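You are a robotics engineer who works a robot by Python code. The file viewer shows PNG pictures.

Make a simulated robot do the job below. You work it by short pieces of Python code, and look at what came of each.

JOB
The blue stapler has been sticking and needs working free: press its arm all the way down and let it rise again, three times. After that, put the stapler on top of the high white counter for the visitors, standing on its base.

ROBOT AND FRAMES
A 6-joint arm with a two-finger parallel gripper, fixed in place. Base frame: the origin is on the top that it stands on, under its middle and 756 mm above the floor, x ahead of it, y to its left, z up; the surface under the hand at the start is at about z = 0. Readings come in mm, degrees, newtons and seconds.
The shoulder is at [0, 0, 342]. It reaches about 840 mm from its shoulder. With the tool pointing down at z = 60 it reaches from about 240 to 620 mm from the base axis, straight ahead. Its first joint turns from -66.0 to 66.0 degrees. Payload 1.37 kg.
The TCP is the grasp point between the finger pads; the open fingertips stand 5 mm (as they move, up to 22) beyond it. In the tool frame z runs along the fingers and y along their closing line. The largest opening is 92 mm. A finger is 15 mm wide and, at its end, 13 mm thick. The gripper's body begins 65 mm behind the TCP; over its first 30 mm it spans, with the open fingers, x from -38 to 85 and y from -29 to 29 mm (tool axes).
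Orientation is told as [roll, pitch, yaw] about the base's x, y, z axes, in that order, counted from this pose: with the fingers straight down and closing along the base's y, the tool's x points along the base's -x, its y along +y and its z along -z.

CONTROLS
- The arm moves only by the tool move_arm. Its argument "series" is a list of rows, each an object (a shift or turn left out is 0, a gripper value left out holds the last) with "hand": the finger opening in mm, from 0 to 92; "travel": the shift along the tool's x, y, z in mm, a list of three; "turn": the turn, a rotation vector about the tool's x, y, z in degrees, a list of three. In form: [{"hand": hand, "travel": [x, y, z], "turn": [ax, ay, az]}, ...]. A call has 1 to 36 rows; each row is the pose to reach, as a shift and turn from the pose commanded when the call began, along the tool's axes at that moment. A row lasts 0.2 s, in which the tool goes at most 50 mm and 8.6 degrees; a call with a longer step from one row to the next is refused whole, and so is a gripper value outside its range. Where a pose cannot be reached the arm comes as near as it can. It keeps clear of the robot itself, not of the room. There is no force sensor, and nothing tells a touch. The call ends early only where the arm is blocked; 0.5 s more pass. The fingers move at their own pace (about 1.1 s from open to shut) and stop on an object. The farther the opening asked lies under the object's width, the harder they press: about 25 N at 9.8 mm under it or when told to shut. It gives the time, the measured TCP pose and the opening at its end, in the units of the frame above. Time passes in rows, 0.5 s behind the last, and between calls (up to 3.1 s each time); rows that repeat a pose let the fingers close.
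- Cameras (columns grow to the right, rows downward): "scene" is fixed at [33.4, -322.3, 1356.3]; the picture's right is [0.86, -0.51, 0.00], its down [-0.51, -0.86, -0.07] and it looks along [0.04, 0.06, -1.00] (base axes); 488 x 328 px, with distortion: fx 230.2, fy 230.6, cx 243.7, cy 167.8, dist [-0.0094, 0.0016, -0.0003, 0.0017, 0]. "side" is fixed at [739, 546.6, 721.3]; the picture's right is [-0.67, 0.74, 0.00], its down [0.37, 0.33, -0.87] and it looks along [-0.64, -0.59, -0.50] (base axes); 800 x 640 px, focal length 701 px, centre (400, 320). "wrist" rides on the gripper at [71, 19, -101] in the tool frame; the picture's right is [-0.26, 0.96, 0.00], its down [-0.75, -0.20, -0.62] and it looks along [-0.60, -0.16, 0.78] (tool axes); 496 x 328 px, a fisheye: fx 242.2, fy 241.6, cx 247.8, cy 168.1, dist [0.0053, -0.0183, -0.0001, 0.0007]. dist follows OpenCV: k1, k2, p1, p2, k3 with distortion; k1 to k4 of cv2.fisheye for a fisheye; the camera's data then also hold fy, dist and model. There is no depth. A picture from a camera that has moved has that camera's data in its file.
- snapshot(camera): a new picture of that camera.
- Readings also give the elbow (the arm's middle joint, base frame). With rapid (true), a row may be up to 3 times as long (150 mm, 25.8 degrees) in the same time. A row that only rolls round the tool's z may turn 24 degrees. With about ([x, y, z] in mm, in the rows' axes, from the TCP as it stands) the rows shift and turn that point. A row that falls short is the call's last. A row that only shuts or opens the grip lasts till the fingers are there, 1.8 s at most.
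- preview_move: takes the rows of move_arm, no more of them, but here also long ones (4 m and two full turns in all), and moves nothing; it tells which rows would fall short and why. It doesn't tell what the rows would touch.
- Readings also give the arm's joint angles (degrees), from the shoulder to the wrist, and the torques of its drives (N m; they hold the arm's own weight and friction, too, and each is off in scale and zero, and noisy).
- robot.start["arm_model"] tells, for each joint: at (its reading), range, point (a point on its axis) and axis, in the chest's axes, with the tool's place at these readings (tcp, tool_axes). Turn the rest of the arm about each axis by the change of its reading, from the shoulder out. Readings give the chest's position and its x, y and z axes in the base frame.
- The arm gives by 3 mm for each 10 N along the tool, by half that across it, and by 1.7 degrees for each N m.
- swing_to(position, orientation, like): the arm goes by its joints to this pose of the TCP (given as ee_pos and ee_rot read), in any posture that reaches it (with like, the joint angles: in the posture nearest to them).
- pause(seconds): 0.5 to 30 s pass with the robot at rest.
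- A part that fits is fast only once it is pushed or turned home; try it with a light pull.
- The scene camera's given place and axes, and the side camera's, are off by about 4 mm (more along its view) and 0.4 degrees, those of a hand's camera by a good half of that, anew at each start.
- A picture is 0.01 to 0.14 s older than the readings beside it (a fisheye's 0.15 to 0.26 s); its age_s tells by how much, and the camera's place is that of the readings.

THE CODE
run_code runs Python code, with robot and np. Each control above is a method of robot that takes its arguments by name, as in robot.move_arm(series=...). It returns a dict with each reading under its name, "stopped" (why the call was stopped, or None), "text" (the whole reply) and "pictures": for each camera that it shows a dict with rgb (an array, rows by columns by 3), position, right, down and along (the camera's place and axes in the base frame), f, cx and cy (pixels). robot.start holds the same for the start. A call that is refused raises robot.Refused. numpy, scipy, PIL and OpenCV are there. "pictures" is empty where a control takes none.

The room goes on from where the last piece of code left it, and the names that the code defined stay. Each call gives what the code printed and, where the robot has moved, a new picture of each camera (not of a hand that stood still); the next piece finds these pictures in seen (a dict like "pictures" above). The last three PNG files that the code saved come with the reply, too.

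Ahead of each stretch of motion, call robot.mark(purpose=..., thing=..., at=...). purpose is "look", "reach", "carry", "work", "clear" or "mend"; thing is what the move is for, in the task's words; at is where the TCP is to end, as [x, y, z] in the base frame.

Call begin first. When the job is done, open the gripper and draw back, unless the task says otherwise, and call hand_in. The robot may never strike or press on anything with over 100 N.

Request:
begin()

```text
The code runs in /workdir/runs/start0.
time_s: 0.0
ee_pos: [311.6, 194.0, 459.0]
ee_rot: [0.0, -0.1, 0.0]
width: 92.0
joint angles: [-32.1, 9.1, 0.0, 94.7, 0.0, 76.2, 32.1]
joint torques: [0.09, -6.45, -0.01, -3.93, 0.0, -0.02, 0.03]
elbow: [71.6, 46.8, 691.1]
chest position: [0.5, -0.7, 343.2]
chest axes: [[1.0, -0.0002, 0.0], [0.0002, 1.0, 0.0], [0.0, 0.0, 1.0]]
at 0 s; pictures: scene, wrist, side
```

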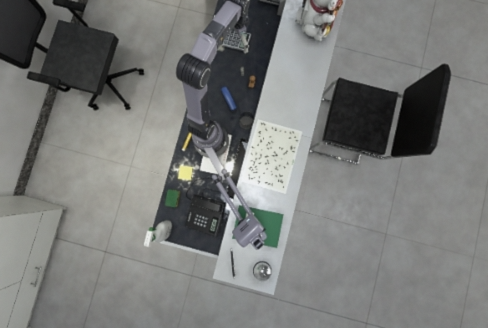

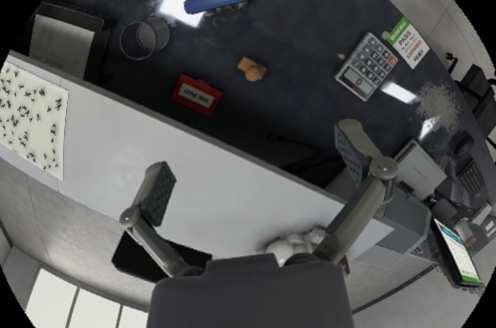

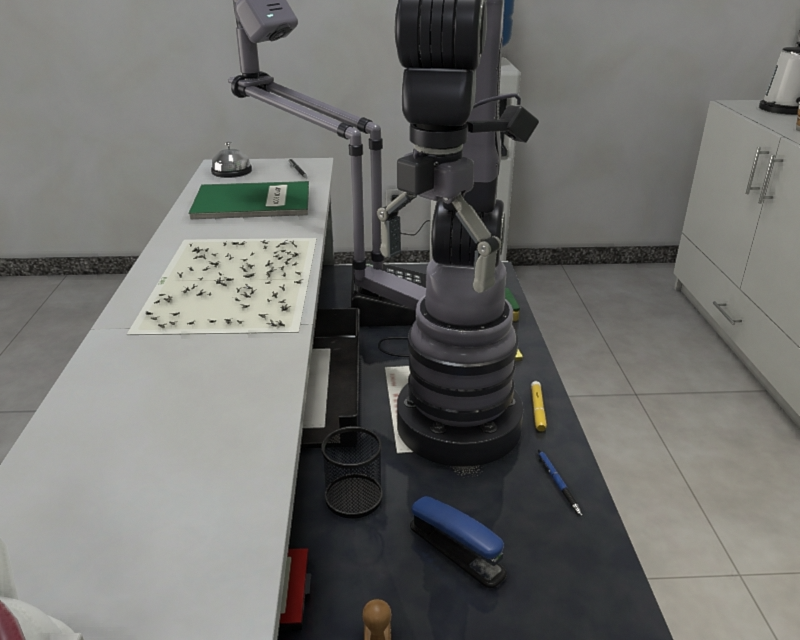

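```python
import numpy as np, cv2, json
from PIL import Image
S=robot.start
print({k:(v if k not in('pictures',) else None) for k,v in S.items()})
for k,p in S['pictures'].items():
    print(k,{a:b for a,b in p.items() if a!='rgb'})
def crop(p,box,s,name):
    im=Image.fromarray(p['rgb']).crop(box)
    im=im.resize((im.width*s,im.height*s),Image.BICUBIC); im.save(name)
crop(S['pictures']['side'],(380,460,560,620),6,'a.png')
crop(S['pictures']['scene'],(160,0,360,200),5,'b.png')
crop(S['pictures']['wrist'],(0,0,496,328),2,'c.png')
```

```text
{'stopped': None, 'text': 'time_s: 0.0\nee_pos: [311.6, 194.0, 459.0]\nee_rot: [0.0, -0.1, 0.0]\nwidth: 92.0\njoint angles: [-32.1, 9.1, 0.0, 94.7, 0.0, 76.2, 32.1]\njoint torques: [0.09, -6.45, -0.01, -3.93, 0.0, -0.02, 0.03]\nelbow: [71.6, 46.8, 691.1]\nchest position: [0.5, -0.7, 343.2]\nchest axes: [[1.0, -0.0002, 0.0], [0.0002, 1.0, 0.0], [0.0, 0.0, 1.0]]', 'time_s': 0.0, 'ee_pos': [311.6, 194.0, 459.0], 'ee_rot': [0.0, -0.1, 0.0], 'width': 92.0, 'joint angles': [-32.1, 9.1, 0.0, 94.7, 0.0, 76.2, 32.1], 'joint torques': [0.09, -6.45, -0.01, -3.93, 0.0, -0.02, 0.03], 'elbow': [71.6, 46.8, 691.1], 'chest position': [0.5, -0.7, 343.2], 'chest axes': [[1.0, -0.0002, 0.0], [0.0002, 1.0, 0.0], [0.0, 0.0, 1.0]], 'pictures': None, 'arm_model': {'at': [-32.14, 9.07, 0.0, 94.69, 0.01, 76.24, 32.14], 'range': [[-64.0, 64.0], [-84.0, 118.0], [0.0, 0.0], [2.0, 147.0], [-164.0, 164.0], [-115.0, 115.0], [-172.0, 172.0]], 'point': [[0.0, 0.0, -122.0], [0.0, 0.0, 0.0], [14.4, 9.0, 106.2], [73.3, 46.1, 349.1], [153.6, 96.5, 357.3], [311.1, 195.4, 311.7], [311.1, 195.4, 243.7]], 'axis': [[0.0, 0.0, -1.0], [-0.5319, 0.8468, 0.0], [0.0, 0.0, 0.0], [-0.5319, 0.8468, 0.0], [0.8225, 0.5167, -0.2379], [-0.5319, 0.8468, 0.0001], [-0.0001, 0.0001, -1.0]],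 'slides': [False, False, False, False, False, False, False], 'tcp': [311.1, 195.4, 117.7], 'tool_axes': [[-1.0, 0.0001, 0.0001], [0.0001, 1.0, 0.0001], [-0.0001, 0.0001, -1.0]]}}
scene {'position': array([  33.4, -322.3, 1356.3]), 'right': array([ 0.8597, -0.5109,  0.    ]), 'down': array([-0.5096, -0.8576, -0.0689]), 'along': array([ 0.0352,  0.0593, -0.9976]), 'f': 230.2, 'cx': 243.7, 'cy': 167.8, 'fy': 230.6, 'dist': array([-0.0094,  0.0016, -0.0003,  0.0017,  0.    ]), 'model': 'radial', 'age_s': 0.099}
wrist {'position': array([238.8, 214.9, 560. ]), 'right': array([ 2.623e-01,  9.650e-01, -1.000e-04]), 'down': array([ 0.7536, -0.2047,  0.6247]), 'along': array([ 0.6027, -0.164 , -0.7809]), 'f': 242.2, 'cx': 247.8, 'cy': 168.1, 'fy': 241.6, 'dist': array([ 0.0053, -0.0183, -0.0001,  0.0007]), 'model': 'fisheye', 'age_s': 0.192}
side {'position': array([739. , 546.6, 721.3]), 'right': array([-0.6743,  0.7385,  0.    ]), 'down': array([ 0.3658,  0.334 , -0.8687]), 'along': array([-0.6415, -0.5857, -0.4954]), 'f': 700.6, 'cx': 400.0, 'cy': 320.0, 'age_s': 0.053}
at 0 s; pictures: a.png, b.png, c.png
```

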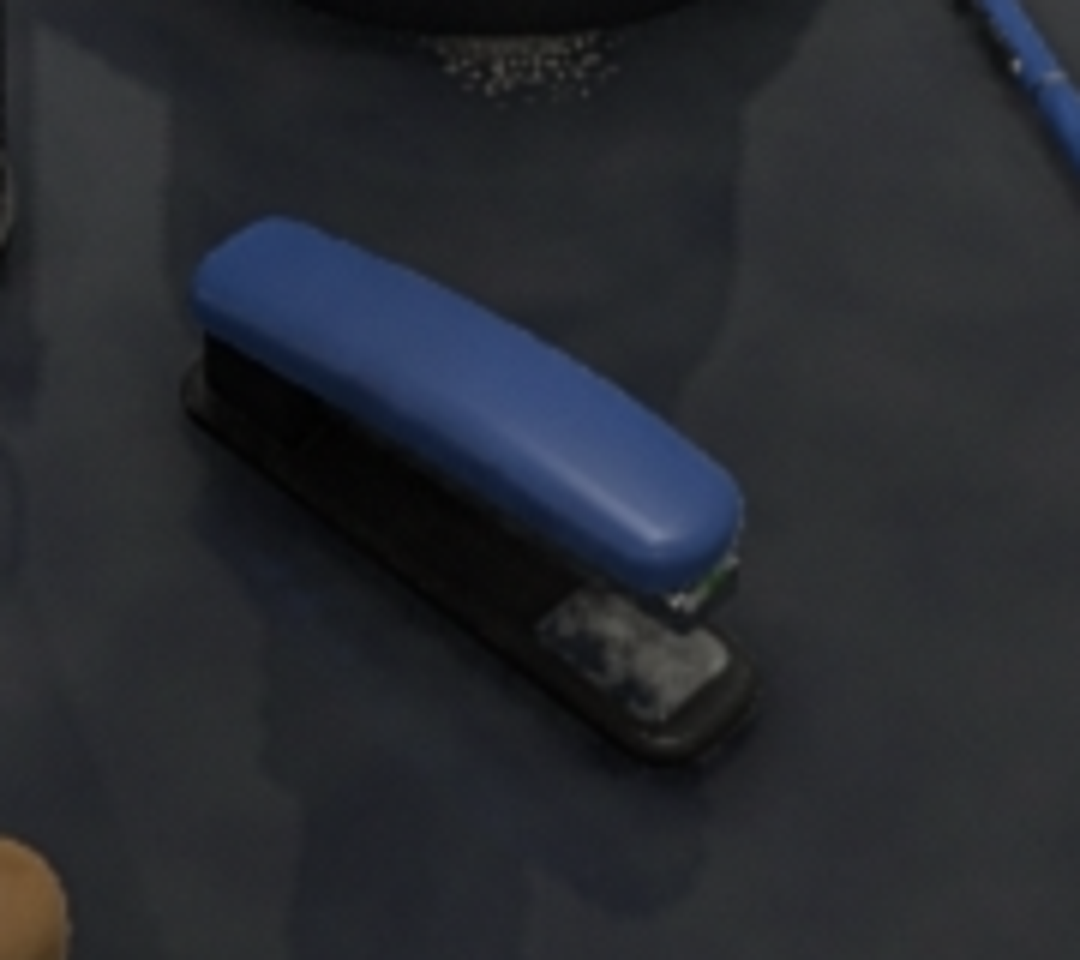

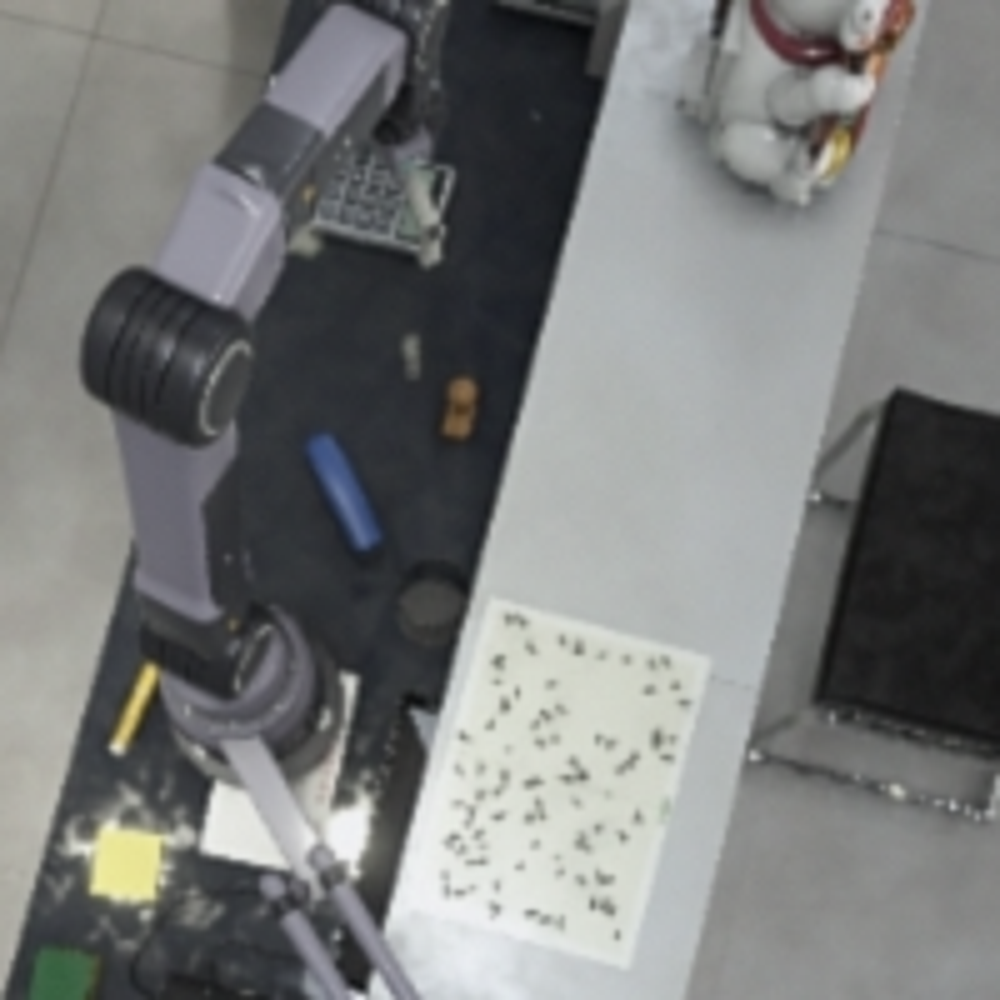

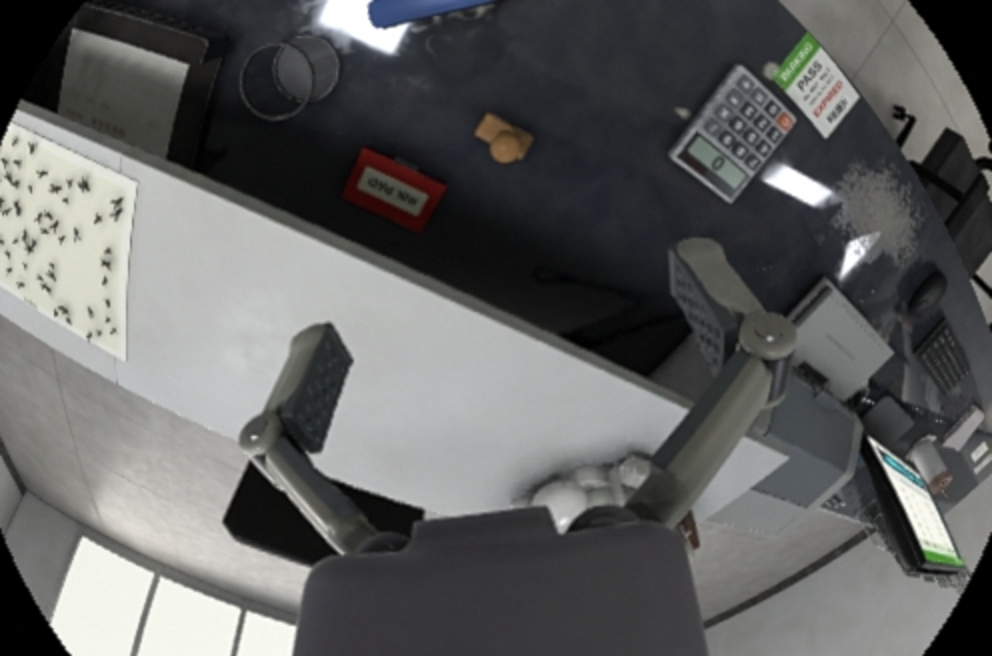

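```python
def ray(p,u,v):
    K=np.array([[p['f'],0,p['cx']],[0,p.get('fy',p['f']),p['cy']],[0,0,1.]])
    pt=np.array([[[u,v]]],float)
    if p.get('model')=='fisheye':
        x=(u-p['cx'])/p['f']; y=(v-p['cy'])/p['fy']; rd=np.hypot(x,y); th=rd
        k=p['dist']
        for _ in range(30): th=rd/(1+k[0]*th**2+k[1]*th**4+k[2]*th**6+k[3]*th**8)
        d=np.array([x/rd*np.sin(th),y/rd*np.sin(th),np.cos(th)])
    else:
        n=cv2.undistortPoints(pt,K,p.get('dist',np.zeros(5)))[0,0]; d=np.array([n[0],n[1],1])
    w=d[0]*p['right']+d[1]*p['down']+d[2]*p['along']
    return np.array(p['position'],float),w/np.linalg.norm(w)
def proj(p,X):
    X=np.atleast_2d(X).astype(float)-p['position']
    c=np.stack([X@p['right'],X@p['down'],X@p['along']],1)
    if p.get('model')=='fisheye':
        r=np.hypot(c[:,0],c[:,1]); th=np.arctan2(r,c[:,2]);k=p['dist']
        td=th*(1+k[0]*th**2+k[1]*th**4+k[2]*th**6+k[3]*th**8)
        return np.stack([p['cx']+p['f']*td*c[:,0]/r,p['cy']+p['fy']*td*c[:,1]/r],1)
    K=np.array([[p['f'],0,p['cx']],[0,p.get('fy',p['f']),p['cy']],[0,0,1.]])
    return cv2.projectPoints(c,np.zeros(3),np.zeros(3),K,p.get('dist',np.zeros(5)))[0][:,0]
def onz(p,u,v,z):
    o,d=ray(p,u,v); return o+d*(z-o[2])/d[2]
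def tri(*obs):
    A=np.zeros((3,3));b=np.zeros(3);R=[]
    for p,u,v in obs:
        o,d=ray(p,u,v);M=np.eye(3)-np.outer(d,d);A+=M;b+=M@o;R.append((o,M))
    X=np.linalg.solve(A,b)
    return X.round(1),[round(float(np.linalg.norm(M@(X-o))),1) for o,M in R]
P0=S['pictures'];sc,sd,wr=P0['scene'],P0['side'],P0['wrist']
def A(u,v):return (380+(u+.5)/6-.5,460+(v+.5)/6-.5)
def B(u,v):return (160+(u+.5)/5-.5,(v+.5)/5-.5)
def C(u,v):return ((u+.5)/2-.5,(v+.5)/2-.5)
print('rear top',tri((sd,*A(238,250)),(sc,*B(370,548))))
print('front top',tri((sd,*A(695,530)),(sc,*B(319,436))))
print('base', [onz(sd,*A(*q),0).round(1) for q in [(185,410),(650,765),(750,720),(700,755)]])
print('paper corner',tri((sd,299,332),(sc,*B(491,597)),(wr,*C(137,180))))
print('paper corner',tri((sd,128,333),(sc,*B(712,656)),(wr,*C(126,361))))
print('paper corner',tri((sd,316,238),(sc,*B(414,912))))
print('paper corner',tri((sd,182,239),(sc,*B(627,967))))
print('stamp',tri((sd,377,612),(sc,*B(462,390)),(wr,*C(506,147))))
```

```text
rear top (array([201.8,  85.8,  32.5]), [4.4, 4.4])
front top (array([216.2, 222.7,  55.9]), [3.1, 3.1])
base [array([219. ,  91.1,   0. ]), array([227. , 227.5,   0. ]), array([203.6, 236.2,   0. ]), array([218. , 233.7,   0. ])]
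paper corner (array([248.8, -84.3, 252.8]), [3.5, 5.0, 1.9])
paper corner (array([ 403. , -244.4,  254.7]), [4.2, 4.5, 1.8])
paper corner (array([  26.5, -307.2,  252.7]), [7.5, 7.5])
paper corner (array([ 179.9, -460.4,  255.5]), [0.2, 0.2])
stamp (array([383. , 184. ,  61.7]), [3.0, 5.9, 3.5])
at 0 s; pictures: none, as the robot has not moved
```

```python
from scipy.spatial.transform import Rotation as Rot, Slerp
R0=np.diag([-1.,1,-1])
def Rof(rpy): return Rot.from_euler('xyz',rpy,degrees=True).as_matrix()@R0
cmd={'p':np.array(S['ee_pos'],float),'R':Rof([0,0,0]),'w':92.}
def rows(poses):
    out=[]
    for p,R,w in poses:
        out.append({'hand':float(w),'travel':[float(x) for x in cmd['R'].T@(np.array(p)-cmd['p'])],
                    'turn':[float(x) for x in Rot.from_matrix(cmd['R'].T@R).as_rotvec(degrees=True)]})
    return out
def ease(n,a=0.3):
    t=np.linspace(0,1,2001);v=np.clip(np.minimum(t,1-t)/a,0,1);v=0.5-0.5*np.cos(np.pi*v)
    s=np.cumsum(v);s=s/s[-1];return np.interp(np.arange(1,n+1)/n,t,s)
def line(p0,R_0,w0,p1,R_1,w1,n,a=0.3):
    sl=Slerp([0,1],Rot.from_matrix([R_0,R_1]))
    return [(np.array(p0)+(np.array(p1)-np.array(p0))*s,sl(min(s,1)).as_matrix(),np.clip(w0+(w1-w0)*s,0,92)) for s in ease(n,a)]
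log=[]
def go(poses):
    r=robot.move_arm(series=rows(poses))
    cmd.update(p=np.array(poses[-1][0],float),R=poses[-1][1],w=poses[-1][2])
    log.append(r);print(r['text']);print('cmd',cmd['p'].round(1),'err',(np.array(r['ee_pos'])-cmd['p']).round(1),'stopped',r['stopped']);return r
for z in (40,55):
    print(z,onz(sc,*B(370,548),z).round(1),onz(sc,*B(319,436),z).round(1))
print('counter inner',[onz(sc,*B(*q),254).round(0) for q in [(385,930),(478,590),(540,350),(628,10)]])
print('counter outer',[onz(sc,*B(*q),254).round(0) for q in [(690,990),(755,690),(850,300),(915,30)]])
print('cat',onz(sc,*B(790,205),254).round(0))
print('counter inner side',[onz(sd,*q,254).round(0) for q in [(333,159),(313,330),(278,635)]])
Rg=Rof([0,0,-95])
path=line(cmd['p'],cmd['R'],92,[214,205,140],Rg,0,17)
print(robot.preview_move(series=rows(path))['text'])
print(robot.preview_move(series=rows([([214,205,140],Rg,0),([214,205,50],Rg,0),([210,150,100],Rg,70),([210,150,25],Rg,70),([230,150,340],Rg,30),([430,-40,340],Rof([0,0,-135]),30),([430,-40,280],Rof([0,0,-135]),30)]))['text'])
```

```text
40 [203.9  80.4  40. ] [220.4 226.9  40. ]
55 [201.9  75.8  55. ] [218.3 220.6  55. ]
counter inner [array([  -0., -313.,  254.]), array([245., -75., 254.]), array([422., 101., 254.]), array([683., 361., 254.])]
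counter outer [array([ 220., -510.,  254.]), array([ 425., -296.,  254.]), array([713., -12., 254.]), array([922., 194., 254.])]
cat [714. 102. 254.]
counter inner side [array([-305., -612.,  254.]), array([231., -72., 254.]), array([549., 249., 254.])]
every row is in reach
every row is in reach
at 0 s; pictures: scene, wrist, side
```

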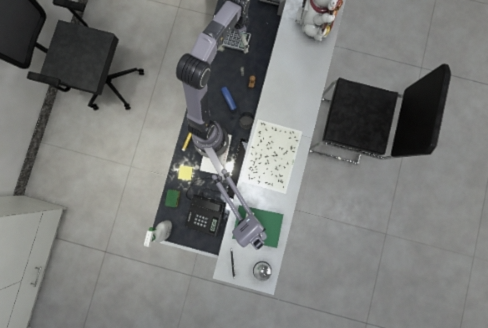

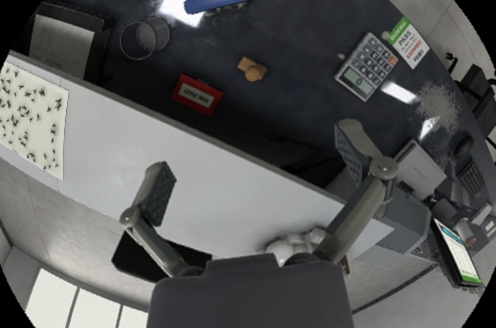

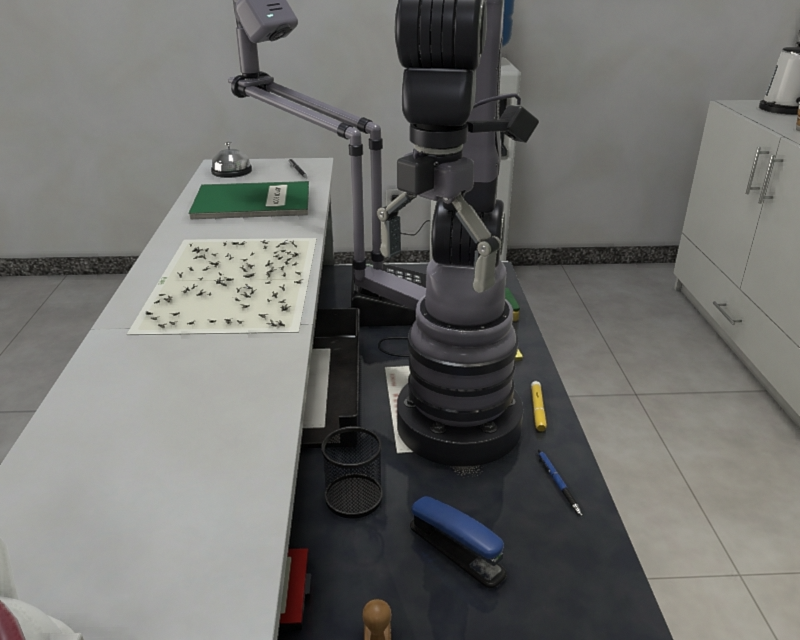

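```python
robot.mark(purpose="reach",thing="blue stapler's arm",at=[214,205,140])
r1=go(path)
H1=r1['pictures']
crop(H1['wrist'],(0,0,496,328),3,'a.png')
crop(H1['side'],(380,400,580,620),5,'b.png')
```

```text
time_s: 3.8
ee_pos: [212.1, 206.9, 141.4]
ee_rot: [0.2, 0.0, -94.9]
width: 0.0
joint angles: [-44.3, 36.5, 0.0, 137.7, -0.4, 5.6, 139.6]
joint torques: [-0.4, -8.26, -0.06, -0.86, -0.03, -0.14, 0.06]
elbow: [170.7, 165.2, 610.5]
joints allow a turn about the tool's z of: [40.0, -310.0]
chest position: [0.5, -0.7, 343.2]
chest axes: [[1.0, 0.0, 0.0], [0.0, 1.0, 0.0], [0.0, 0.0, 1.0]]
cmd [214. 205. 140.] err [-1.9  1.9  1.4] stopped None
Traceback (most recent call last):
  File "code4", line 5, in <module>
    crop(H1['wrist'],(0,0,496,328),3,'a.png')
         ~~^^^^^^^^^
KeyError: 'wrist'
at 4 s; pictures: scene, wrist, side
```

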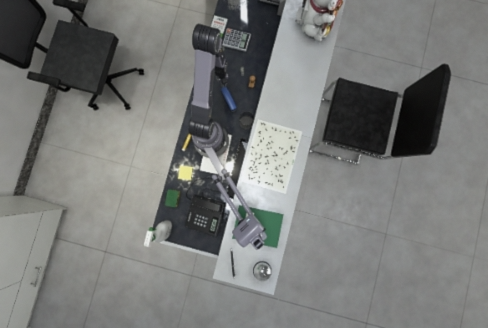

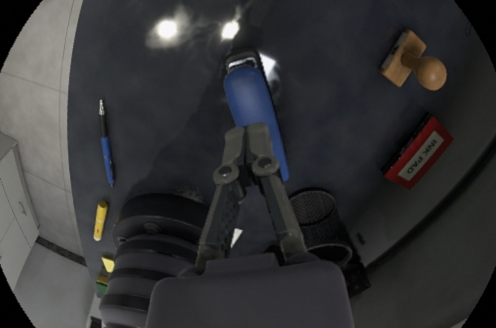

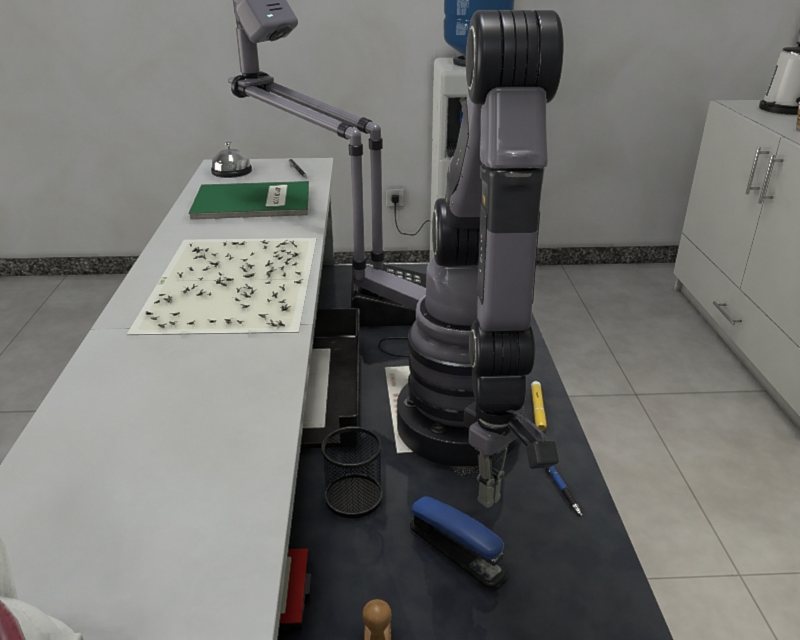

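```python
H1=dict(seen)
print({a:b for a,b in H1['wrist'].items() if a!='rgb'})
def crop(p,box,s,name,g=1.0):
    a=(255*(p['rgb']/255.)**g).astype(np.uint8)
    im=Image.fromarray(a).crop(box)
    im=im.resize((im.width*s,im.height*s),Image.BICUBIC); im.save(name)
crop(H1['wrist'],(190,35,320,195),7,'a.png',0.6)
crop(H1['side'],(400,440,540,600),7,'b.png',0.55)
```

```text
{'position': array([238. , 278. , 242.1]), 'right': array([ 0.939 , -0.3437,  0.001 ]), 'down': array([-0.2698, -0.7354,  0.6216]), 'along': array([-0.213 , -0.5841, -0.7833]), 'f': 242.2, 'cx': 247.8, 'cy': 168.1, 'fy': 241.6, 'dist': array([ 0.0053, -0.0183, -0.0001,  0.0007]), 'model': 'fisheye', 'age_s': 0.208}
at 4 s; pictures: a.png, b.png
```

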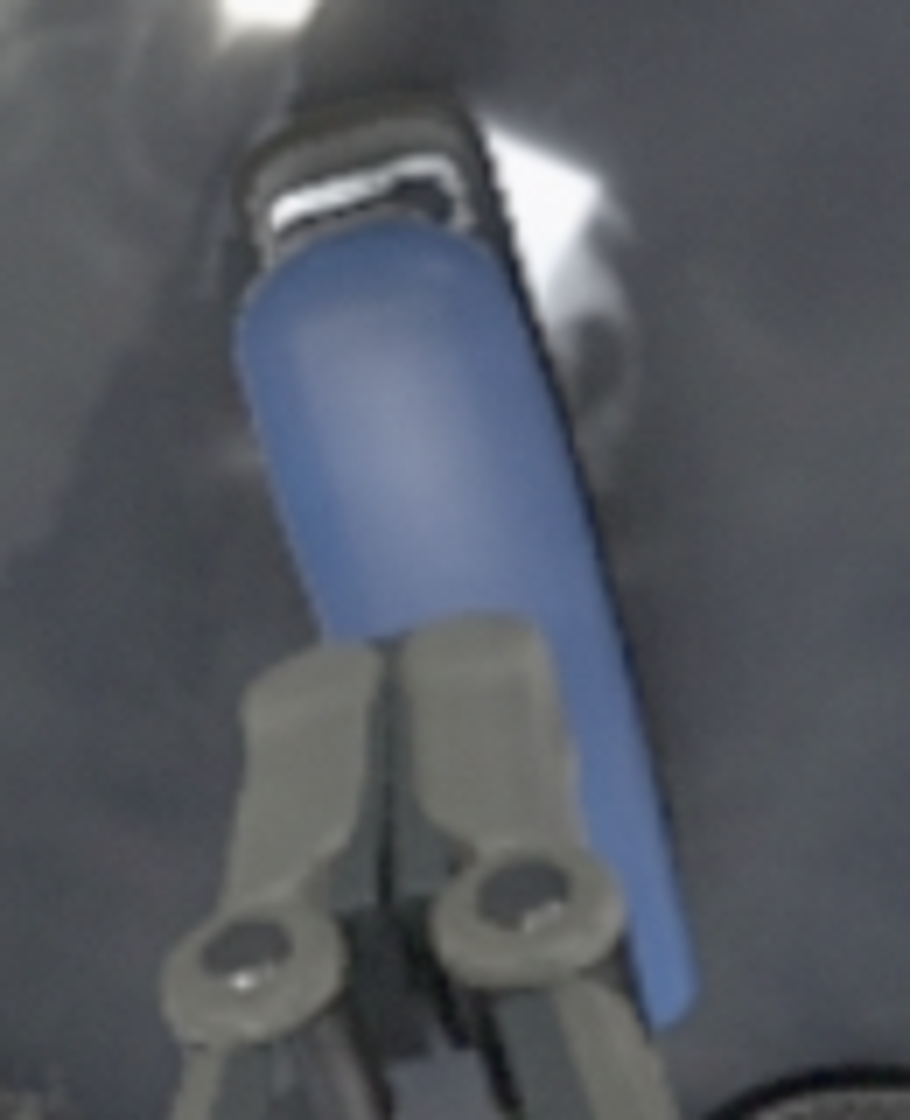

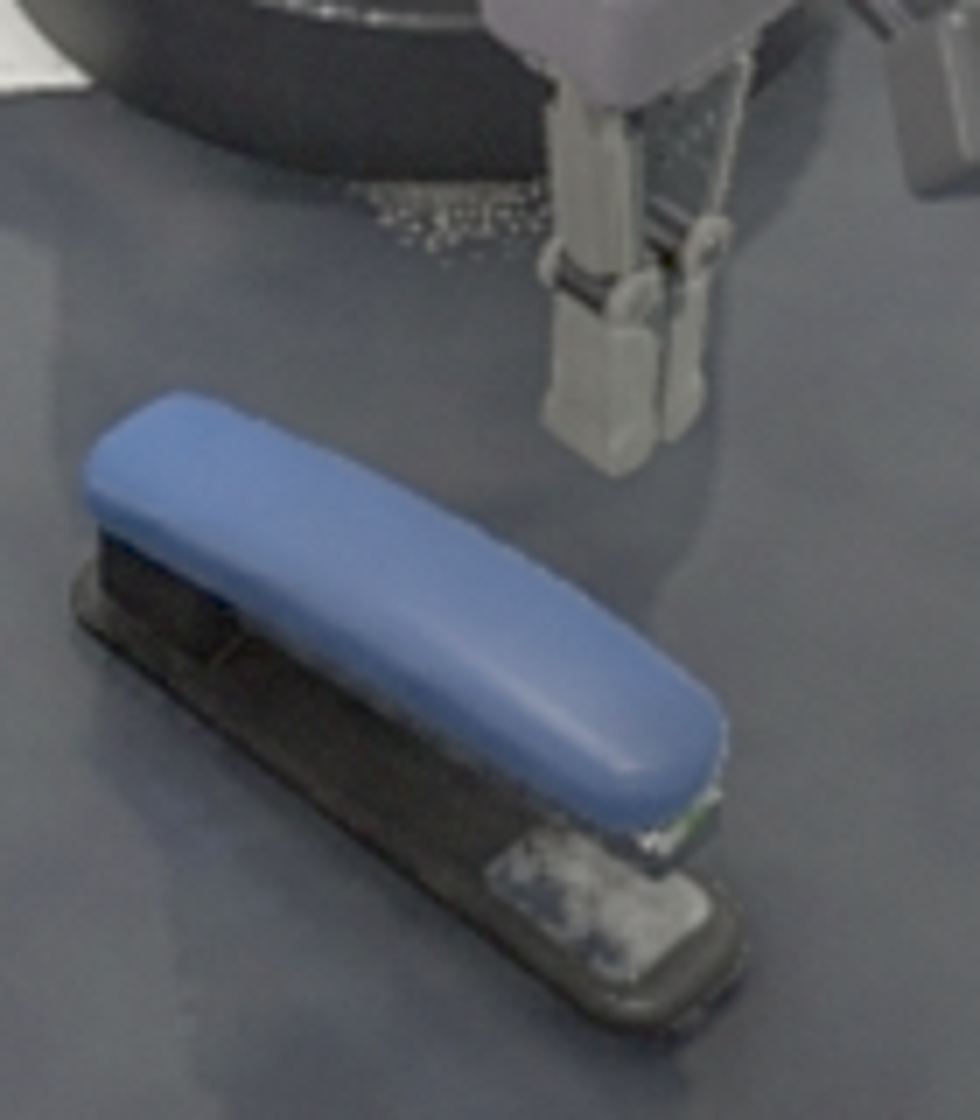

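```python
w1,s1=H1['wrist'],H1['side']
def W(u,v):return (190+(u+.5)/7-.5,35+(v+.5)/7-.5)
def D(u,v):return (400+(u+.5)/7-.5,440+(v+.5)/7-.5)
print('tip seam +y edge',tri((w1,*W(390,645)),(s1,*D(662,446))))
print('pivot +x',tri((w1,*W(524,893)),(s1,*D(640,297))))
print('pivot -x',tri((w1,*W(246,950)),(s1,*D(708,241))))
print('anvil +x front',tri((w1,*W(448,158)),(s1,*D(628,982))))
print('anvil -x front',tri((w1,*W(270,205)),(s1,*D(714,912))))
print('pen tip',tri((w1,101,99),(s1,581,515)),'pen end',tri((w1,112,185),(s1,540,451)))
print('stamp',tri((w1,431,73),(s1,377,612),(wr,*C(506,147))), tri((w1,431,73),(wr,*C(506,147))))
for z in (45,50,55,60):
    print(z,'nose',onz(w1,*W(375,225),z).round(1),'L',[onz(w1,*W(*q),z).round(1) for q in [(238,345),(325,640)]],'R',[onz(w1,*W(*q),z).round(1) for q in [(505,275),(615,620),(695,1000)]])
print('base',[onz(w1,*W(*q),4).round(1) for q in [(232,200),(350,95),(488,130),(560,370)]])
def ortho(p,z,x0=170,x1=260,y0=60,y1=260,s=5,g=.6):
    xs,ys=np.meshgrid(np.arange(x0,x1,1/s),np.arange(y1,y0,-1/s))
    uv=proj(p,np.stack([xs.ravel(),ys.ravel(),np.full(xs.size,z)],1)).astype(np.float32)
    im=cv2.remap((255*(p['rgb']/255.)**g).astype(np.uint8),uv[:,0].reshape(xs.shape),uv[:,1].reshape(xs.shape),cv2.INTER_CUBIC)
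    for x in range(x0,x1,10):
        cv2.line(im,((x-x0)*s,0),((x-x0)*s,12),(255,255,0),1)
        if x%20==0: cv2.putText(im,str(x),((x-x0)*s-12,26),0,.4,(255,255,0))
    for y in range(y0,y1,10):
        cv2.putText(im,'-'+str(y),(0,(y1-y)*s+4),0,.4,(255,255,0))
        for x in range(x0,x1,10): cv2.circle(im,((x-x0)*s,(y1-y)*s),1,(255,255,0),-1)
    return im
Image.fromarray(np.hstack([ortho(w1,8),ortho(s1,8),ortho(w1,50)])).save('a.png')
```

```text
tip seam +y edge (array([215.1, 218.5, 126.2]), [0.5, 0.5])
pivot +x (array([223.6, 217.8, 163.2]), [1.6, 1.6])
pivot -x (array([206.5, 219.4, 164.1]), [2.2, 2.2])
anvil +x front (array([226.6, 229.2,  13.6]), [0.8, 0.8])
anvil -x front (array([201.7, 230.5,  11.1]), [1.1, 1.1])
pen tip (array([ 57.7, 258.2,  17.3]), [0.4, 0.4]) pen end (array([-103.3,  100.7,  -61.8]), [1.2, 1.2])
stamp (array([381.2, 187.8,  63.5]), [2.8, 2.0, 1.2]) (array([382.4, 188.1,  60.6]), [1.7, 1.7])
45 nose [217.2 231.7  45. ] L [array([196.5, 223.4,  45. ]), array([191.3, 181.4,  45. ])] R [array([229.4, 220.6,  45. ]), array([228.1, 171.3,  45. ]), array([221.7, 103.6,  45. ])]
50 nose [217.7 232.9  50. ] L [array([197.5, 224.8,  50. ]), array([192.4, 183.8,  50. ])] R [array([229.7, 222.1,  50. ]), array([228.4, 174. ,  50. ]), array([222.1, 108. ,  50. ])]
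55 nose [218.3 234.1  55. ] L [array([198.6, 226.1,  55. ]), array([193.6, 186.3,  55. ])] R [array([229.9, 223.6,  55. ]), array([228.6, 176.7,  55. ]), array([222.5, 112.4,  55. ])]
60 nose [218.8 235.2  60. ] L [array([199.6, 227.5,  60. ]), array([194.8, 188.7,  60. ])] R [array([230.1, 225. ,  60. ]), array([228.9, 179.4,  60. ]), array([222.9, 116.8,  60. ])]
base [array([195.5, 232.8,   4. ]), array([216.4, 241.3,   4. ]), array([232.5, 230. ,   4. ]), array([230.5, 192.1,   4. ])]
at 4 s; pictures: a.png
```

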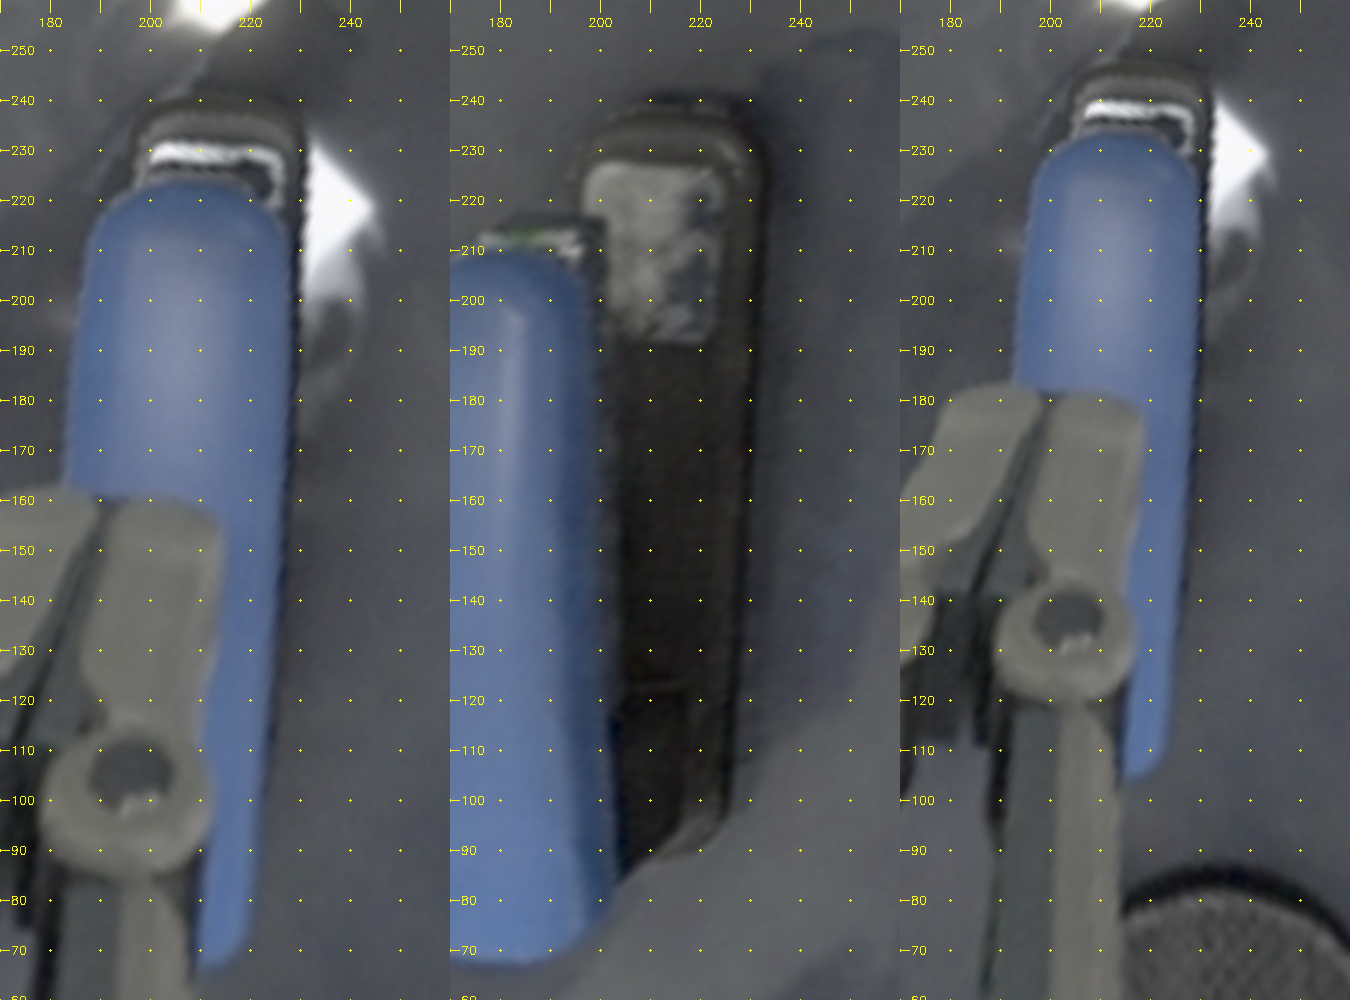

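```python
cmd['p']=cmd['p']+np.array([-1.3,1.7,1.1])   # bookkeeping: align my record with the readings
Rg=Rof([0,0,-94.5])
PX,PY=211.3,210.5
zs=[139,131,119,105,93,84,77,71,65,60,55,51.5,50]
p0=cmd['p'].copy()
poses=[]
for i,z in enumerate(zs):
    s=min(1,(i+1)/5)
    poses.append((np.array([p0[0]+(PX-p0[0])*s,p0[1]+(PY-p0[1])*s,z]),Rg,0))
robot.mark(purpose="work",thing="blue stapler's arm (first press)",at=[PX,PY,50])
r=go(poses)
def look(tag=''):
    s=robot.snapshot(camera='side')['pictures']['side'];w=robot.snapshot(camera='wrist')['pictures']['wrist']
    crop(s,(400,460,540,600),7,'b.png',0.55);crop(w,(150,0,350,200),5,'a.png',0.6);return s,w
s2,w2=look()
```

```text
time_s: 7.0
ee_pos: [210.8, 214.8, 65.0]
ee_rot: [0.5, 0.2, -94.4]
width: 0.0
joint angles: [-45.4, 51.3, 0.0, 134.9, 2.4, -6.6, 137.3]
joint torques: [0.62, -7.66, -0.1, -0.08, -0.07, 0.04, 0.04]
elbow: [210.7, 215.8, 544.3]
joints allow a turn about the tool's z of: [40.0, -310.0]
chest position: [0.5, -0.7, 343.2]
chest axes: [[1.0, 0.0, 0.0], [0.0, 1.0, 0.0], [0.0, 0.0, 1.0]]
stopped in row 13: the arm was blocked; the commanded pose is now the measured one
cmd [211.3 210.5  50. ] err [-0.5  4.3 15. ] stopped stopped in row 13: the arm was blocked; the commanded pose is now the measured one
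at 7 s; pictures: scene, wrist, side, b.png, a.png
```

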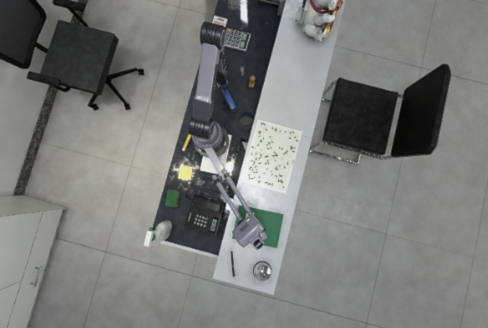

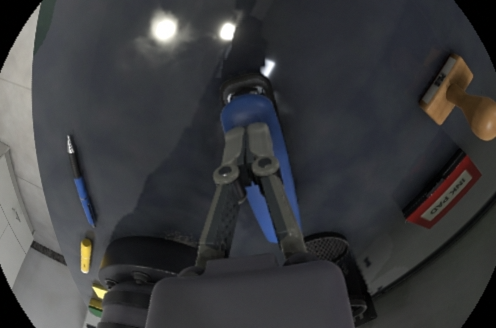

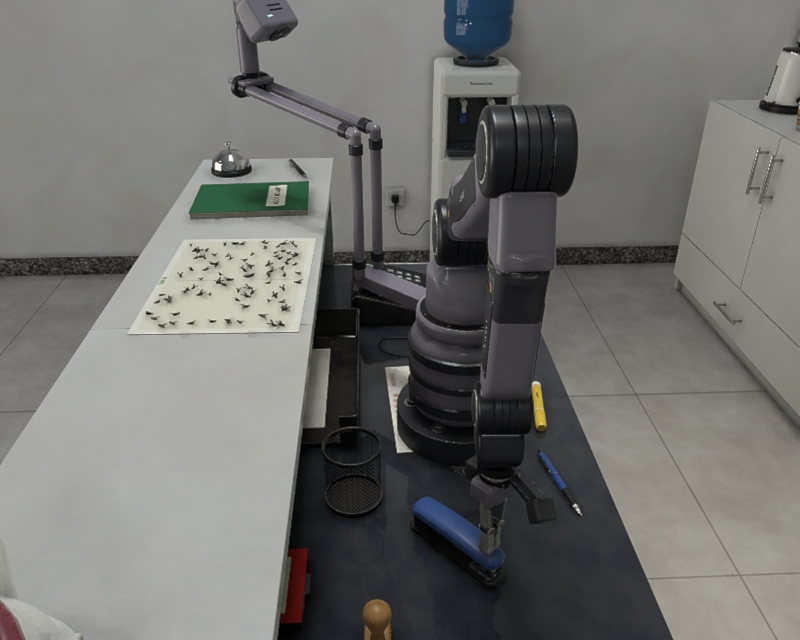

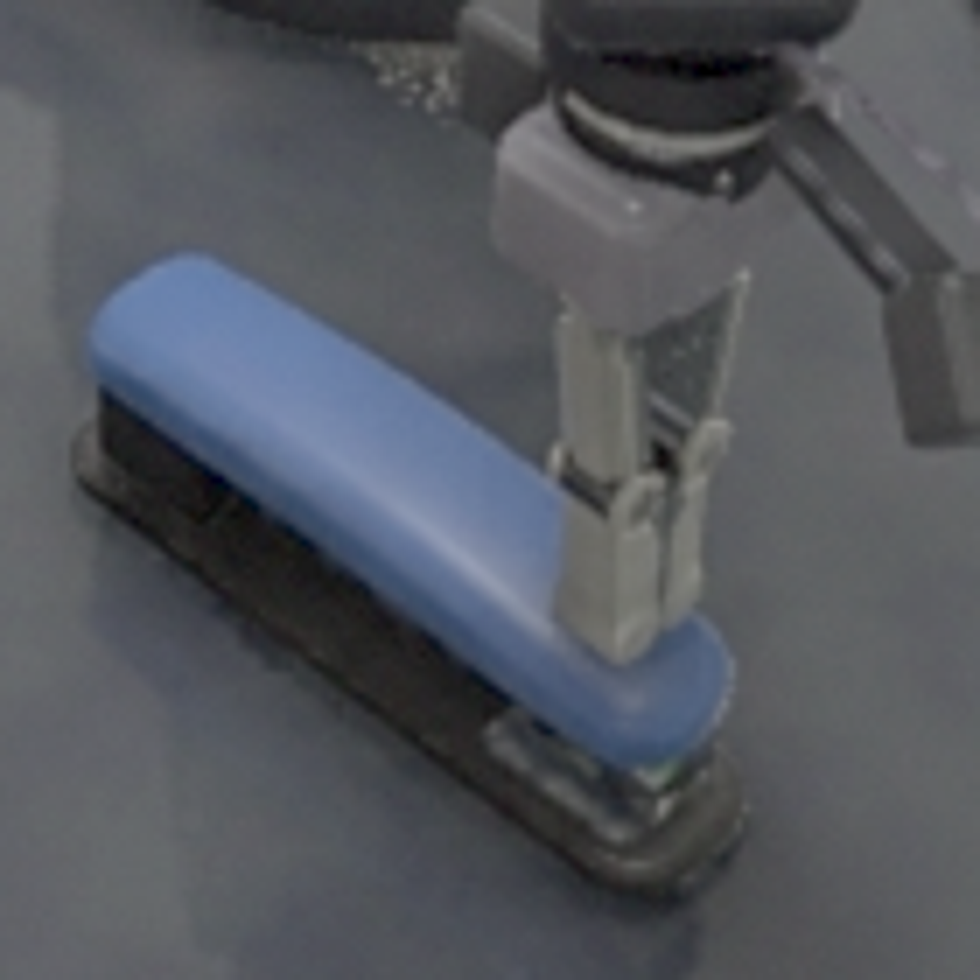

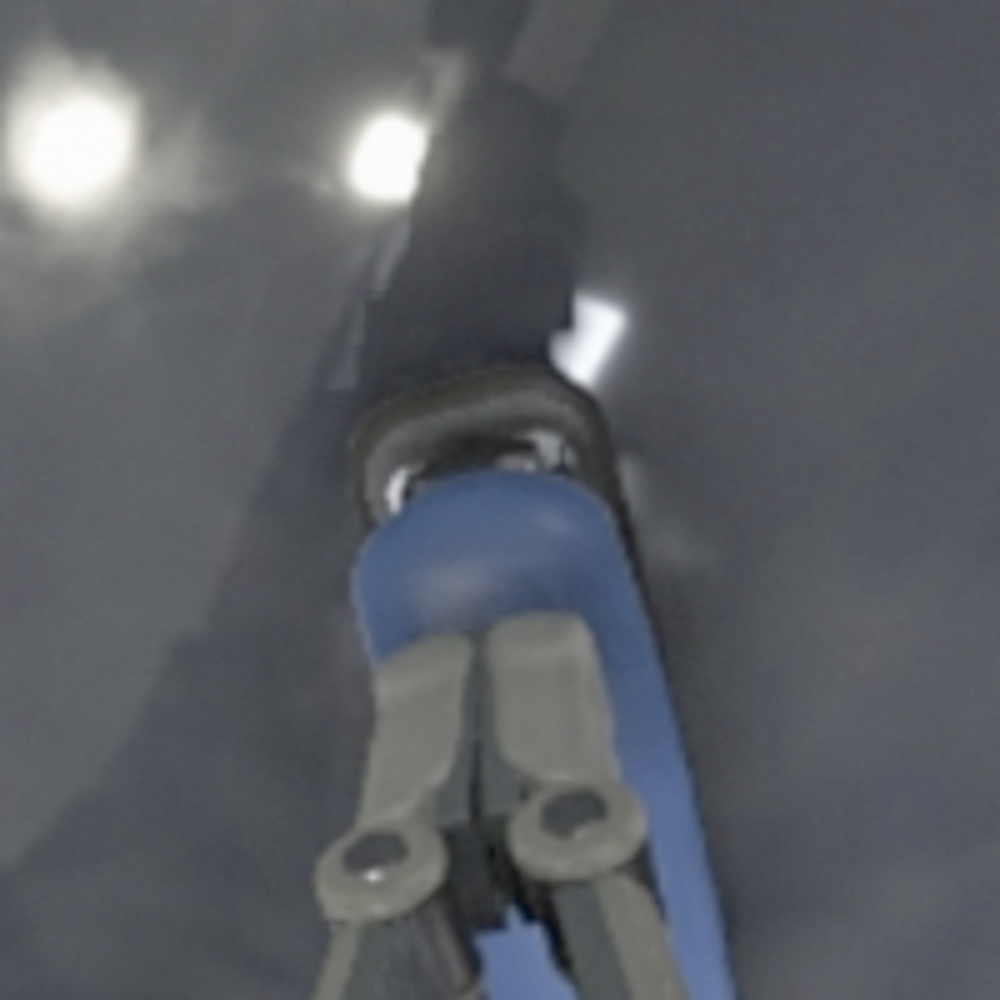

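```python
cmd['p']=np.array(r['ee_pos']);cmd['R']=Rof(r['ee_rot'])
def avg(cam,n=8):
    ps=[robot.snapshot(camera=cam)['pictures'][cam] for _ in range(n)]
    p=dict(ps[-1]);p['rgb']=np.mean([q['rgb'] for q in ps],0);return p
s2=avg('side')
def big(p,box,s,g=.5):
    a=(255*(p['rgb']/255.)**g).astype(np.uint8)
    im=Image.fromarray(a).crop(box);return np.array(im.resize((im.width*s,im.height*s),Image.LANCZOS))
bx=(462,540,514,592)
Image.fromarray(np.hstack([big(s1,bx,14),big(s2,bx,14)])).save('a.png')
rr=robot.snapshot(camera='side');print(rr['text'])
```

```text
taken
at 7 s; pictures: a.png
```

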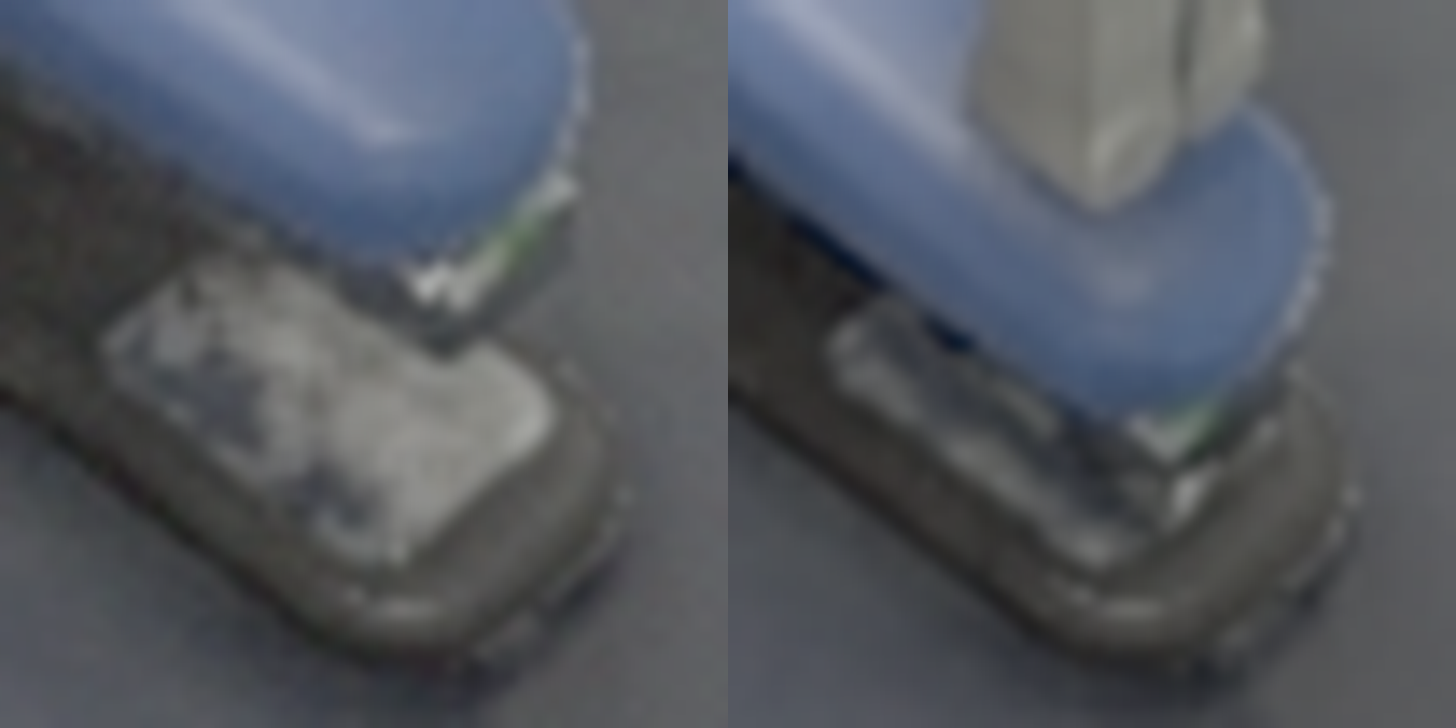

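```python
Rg=Rof([0,0,-94.5])
robot.mark(purpose="work",thing="blue stapler's arm (first press, home)",at=[211,215.5,55])
r=go(line(cmd['p'],cmd['R'],0,[211,215.8,55],Rg,0,4))
s3=avg('side');w3=avg('wrist',3)
Image.fromarray(np.hstack([big(s2,bx,14),big(s3,bx,14)])).save('a.png')
Image.fromarray(np.hstack([big(w2,(200,50,300,150),7),big(w3,(200,50,300,150),7)])).save('b.png')
```

```text
time_s: 7.9
ee_pos: [212.5, 213.7, 62.5]
ee_rot: [0.1, -0.3, -94.3]
width: 0.0
joint angles: [-45.3, 51.6, 0.0, 134.2, 2.0, -5.6, 137.7]
joint torques: [-1.11, -1.44, -0.22, -1.23, -0.04, -0.73, -0.03]
elbow: [210.8, 211.5, 541.7]
joints allow a turn about the tool's z of: [30.0, -310.0]
chest position: [0.5, -0.7, 343.2]
chest axes: [[1.0, 0.0, 0.0002], [0.0, 1.0, 0.0001], [-0.0002, -0.0001, 1.0]]
cmd [211.  215.8  55. ] err [ 1.5 -2.1  7.5] stopped None
at 8 s; pictures: scene, wrist, side, a.png, b.png
```

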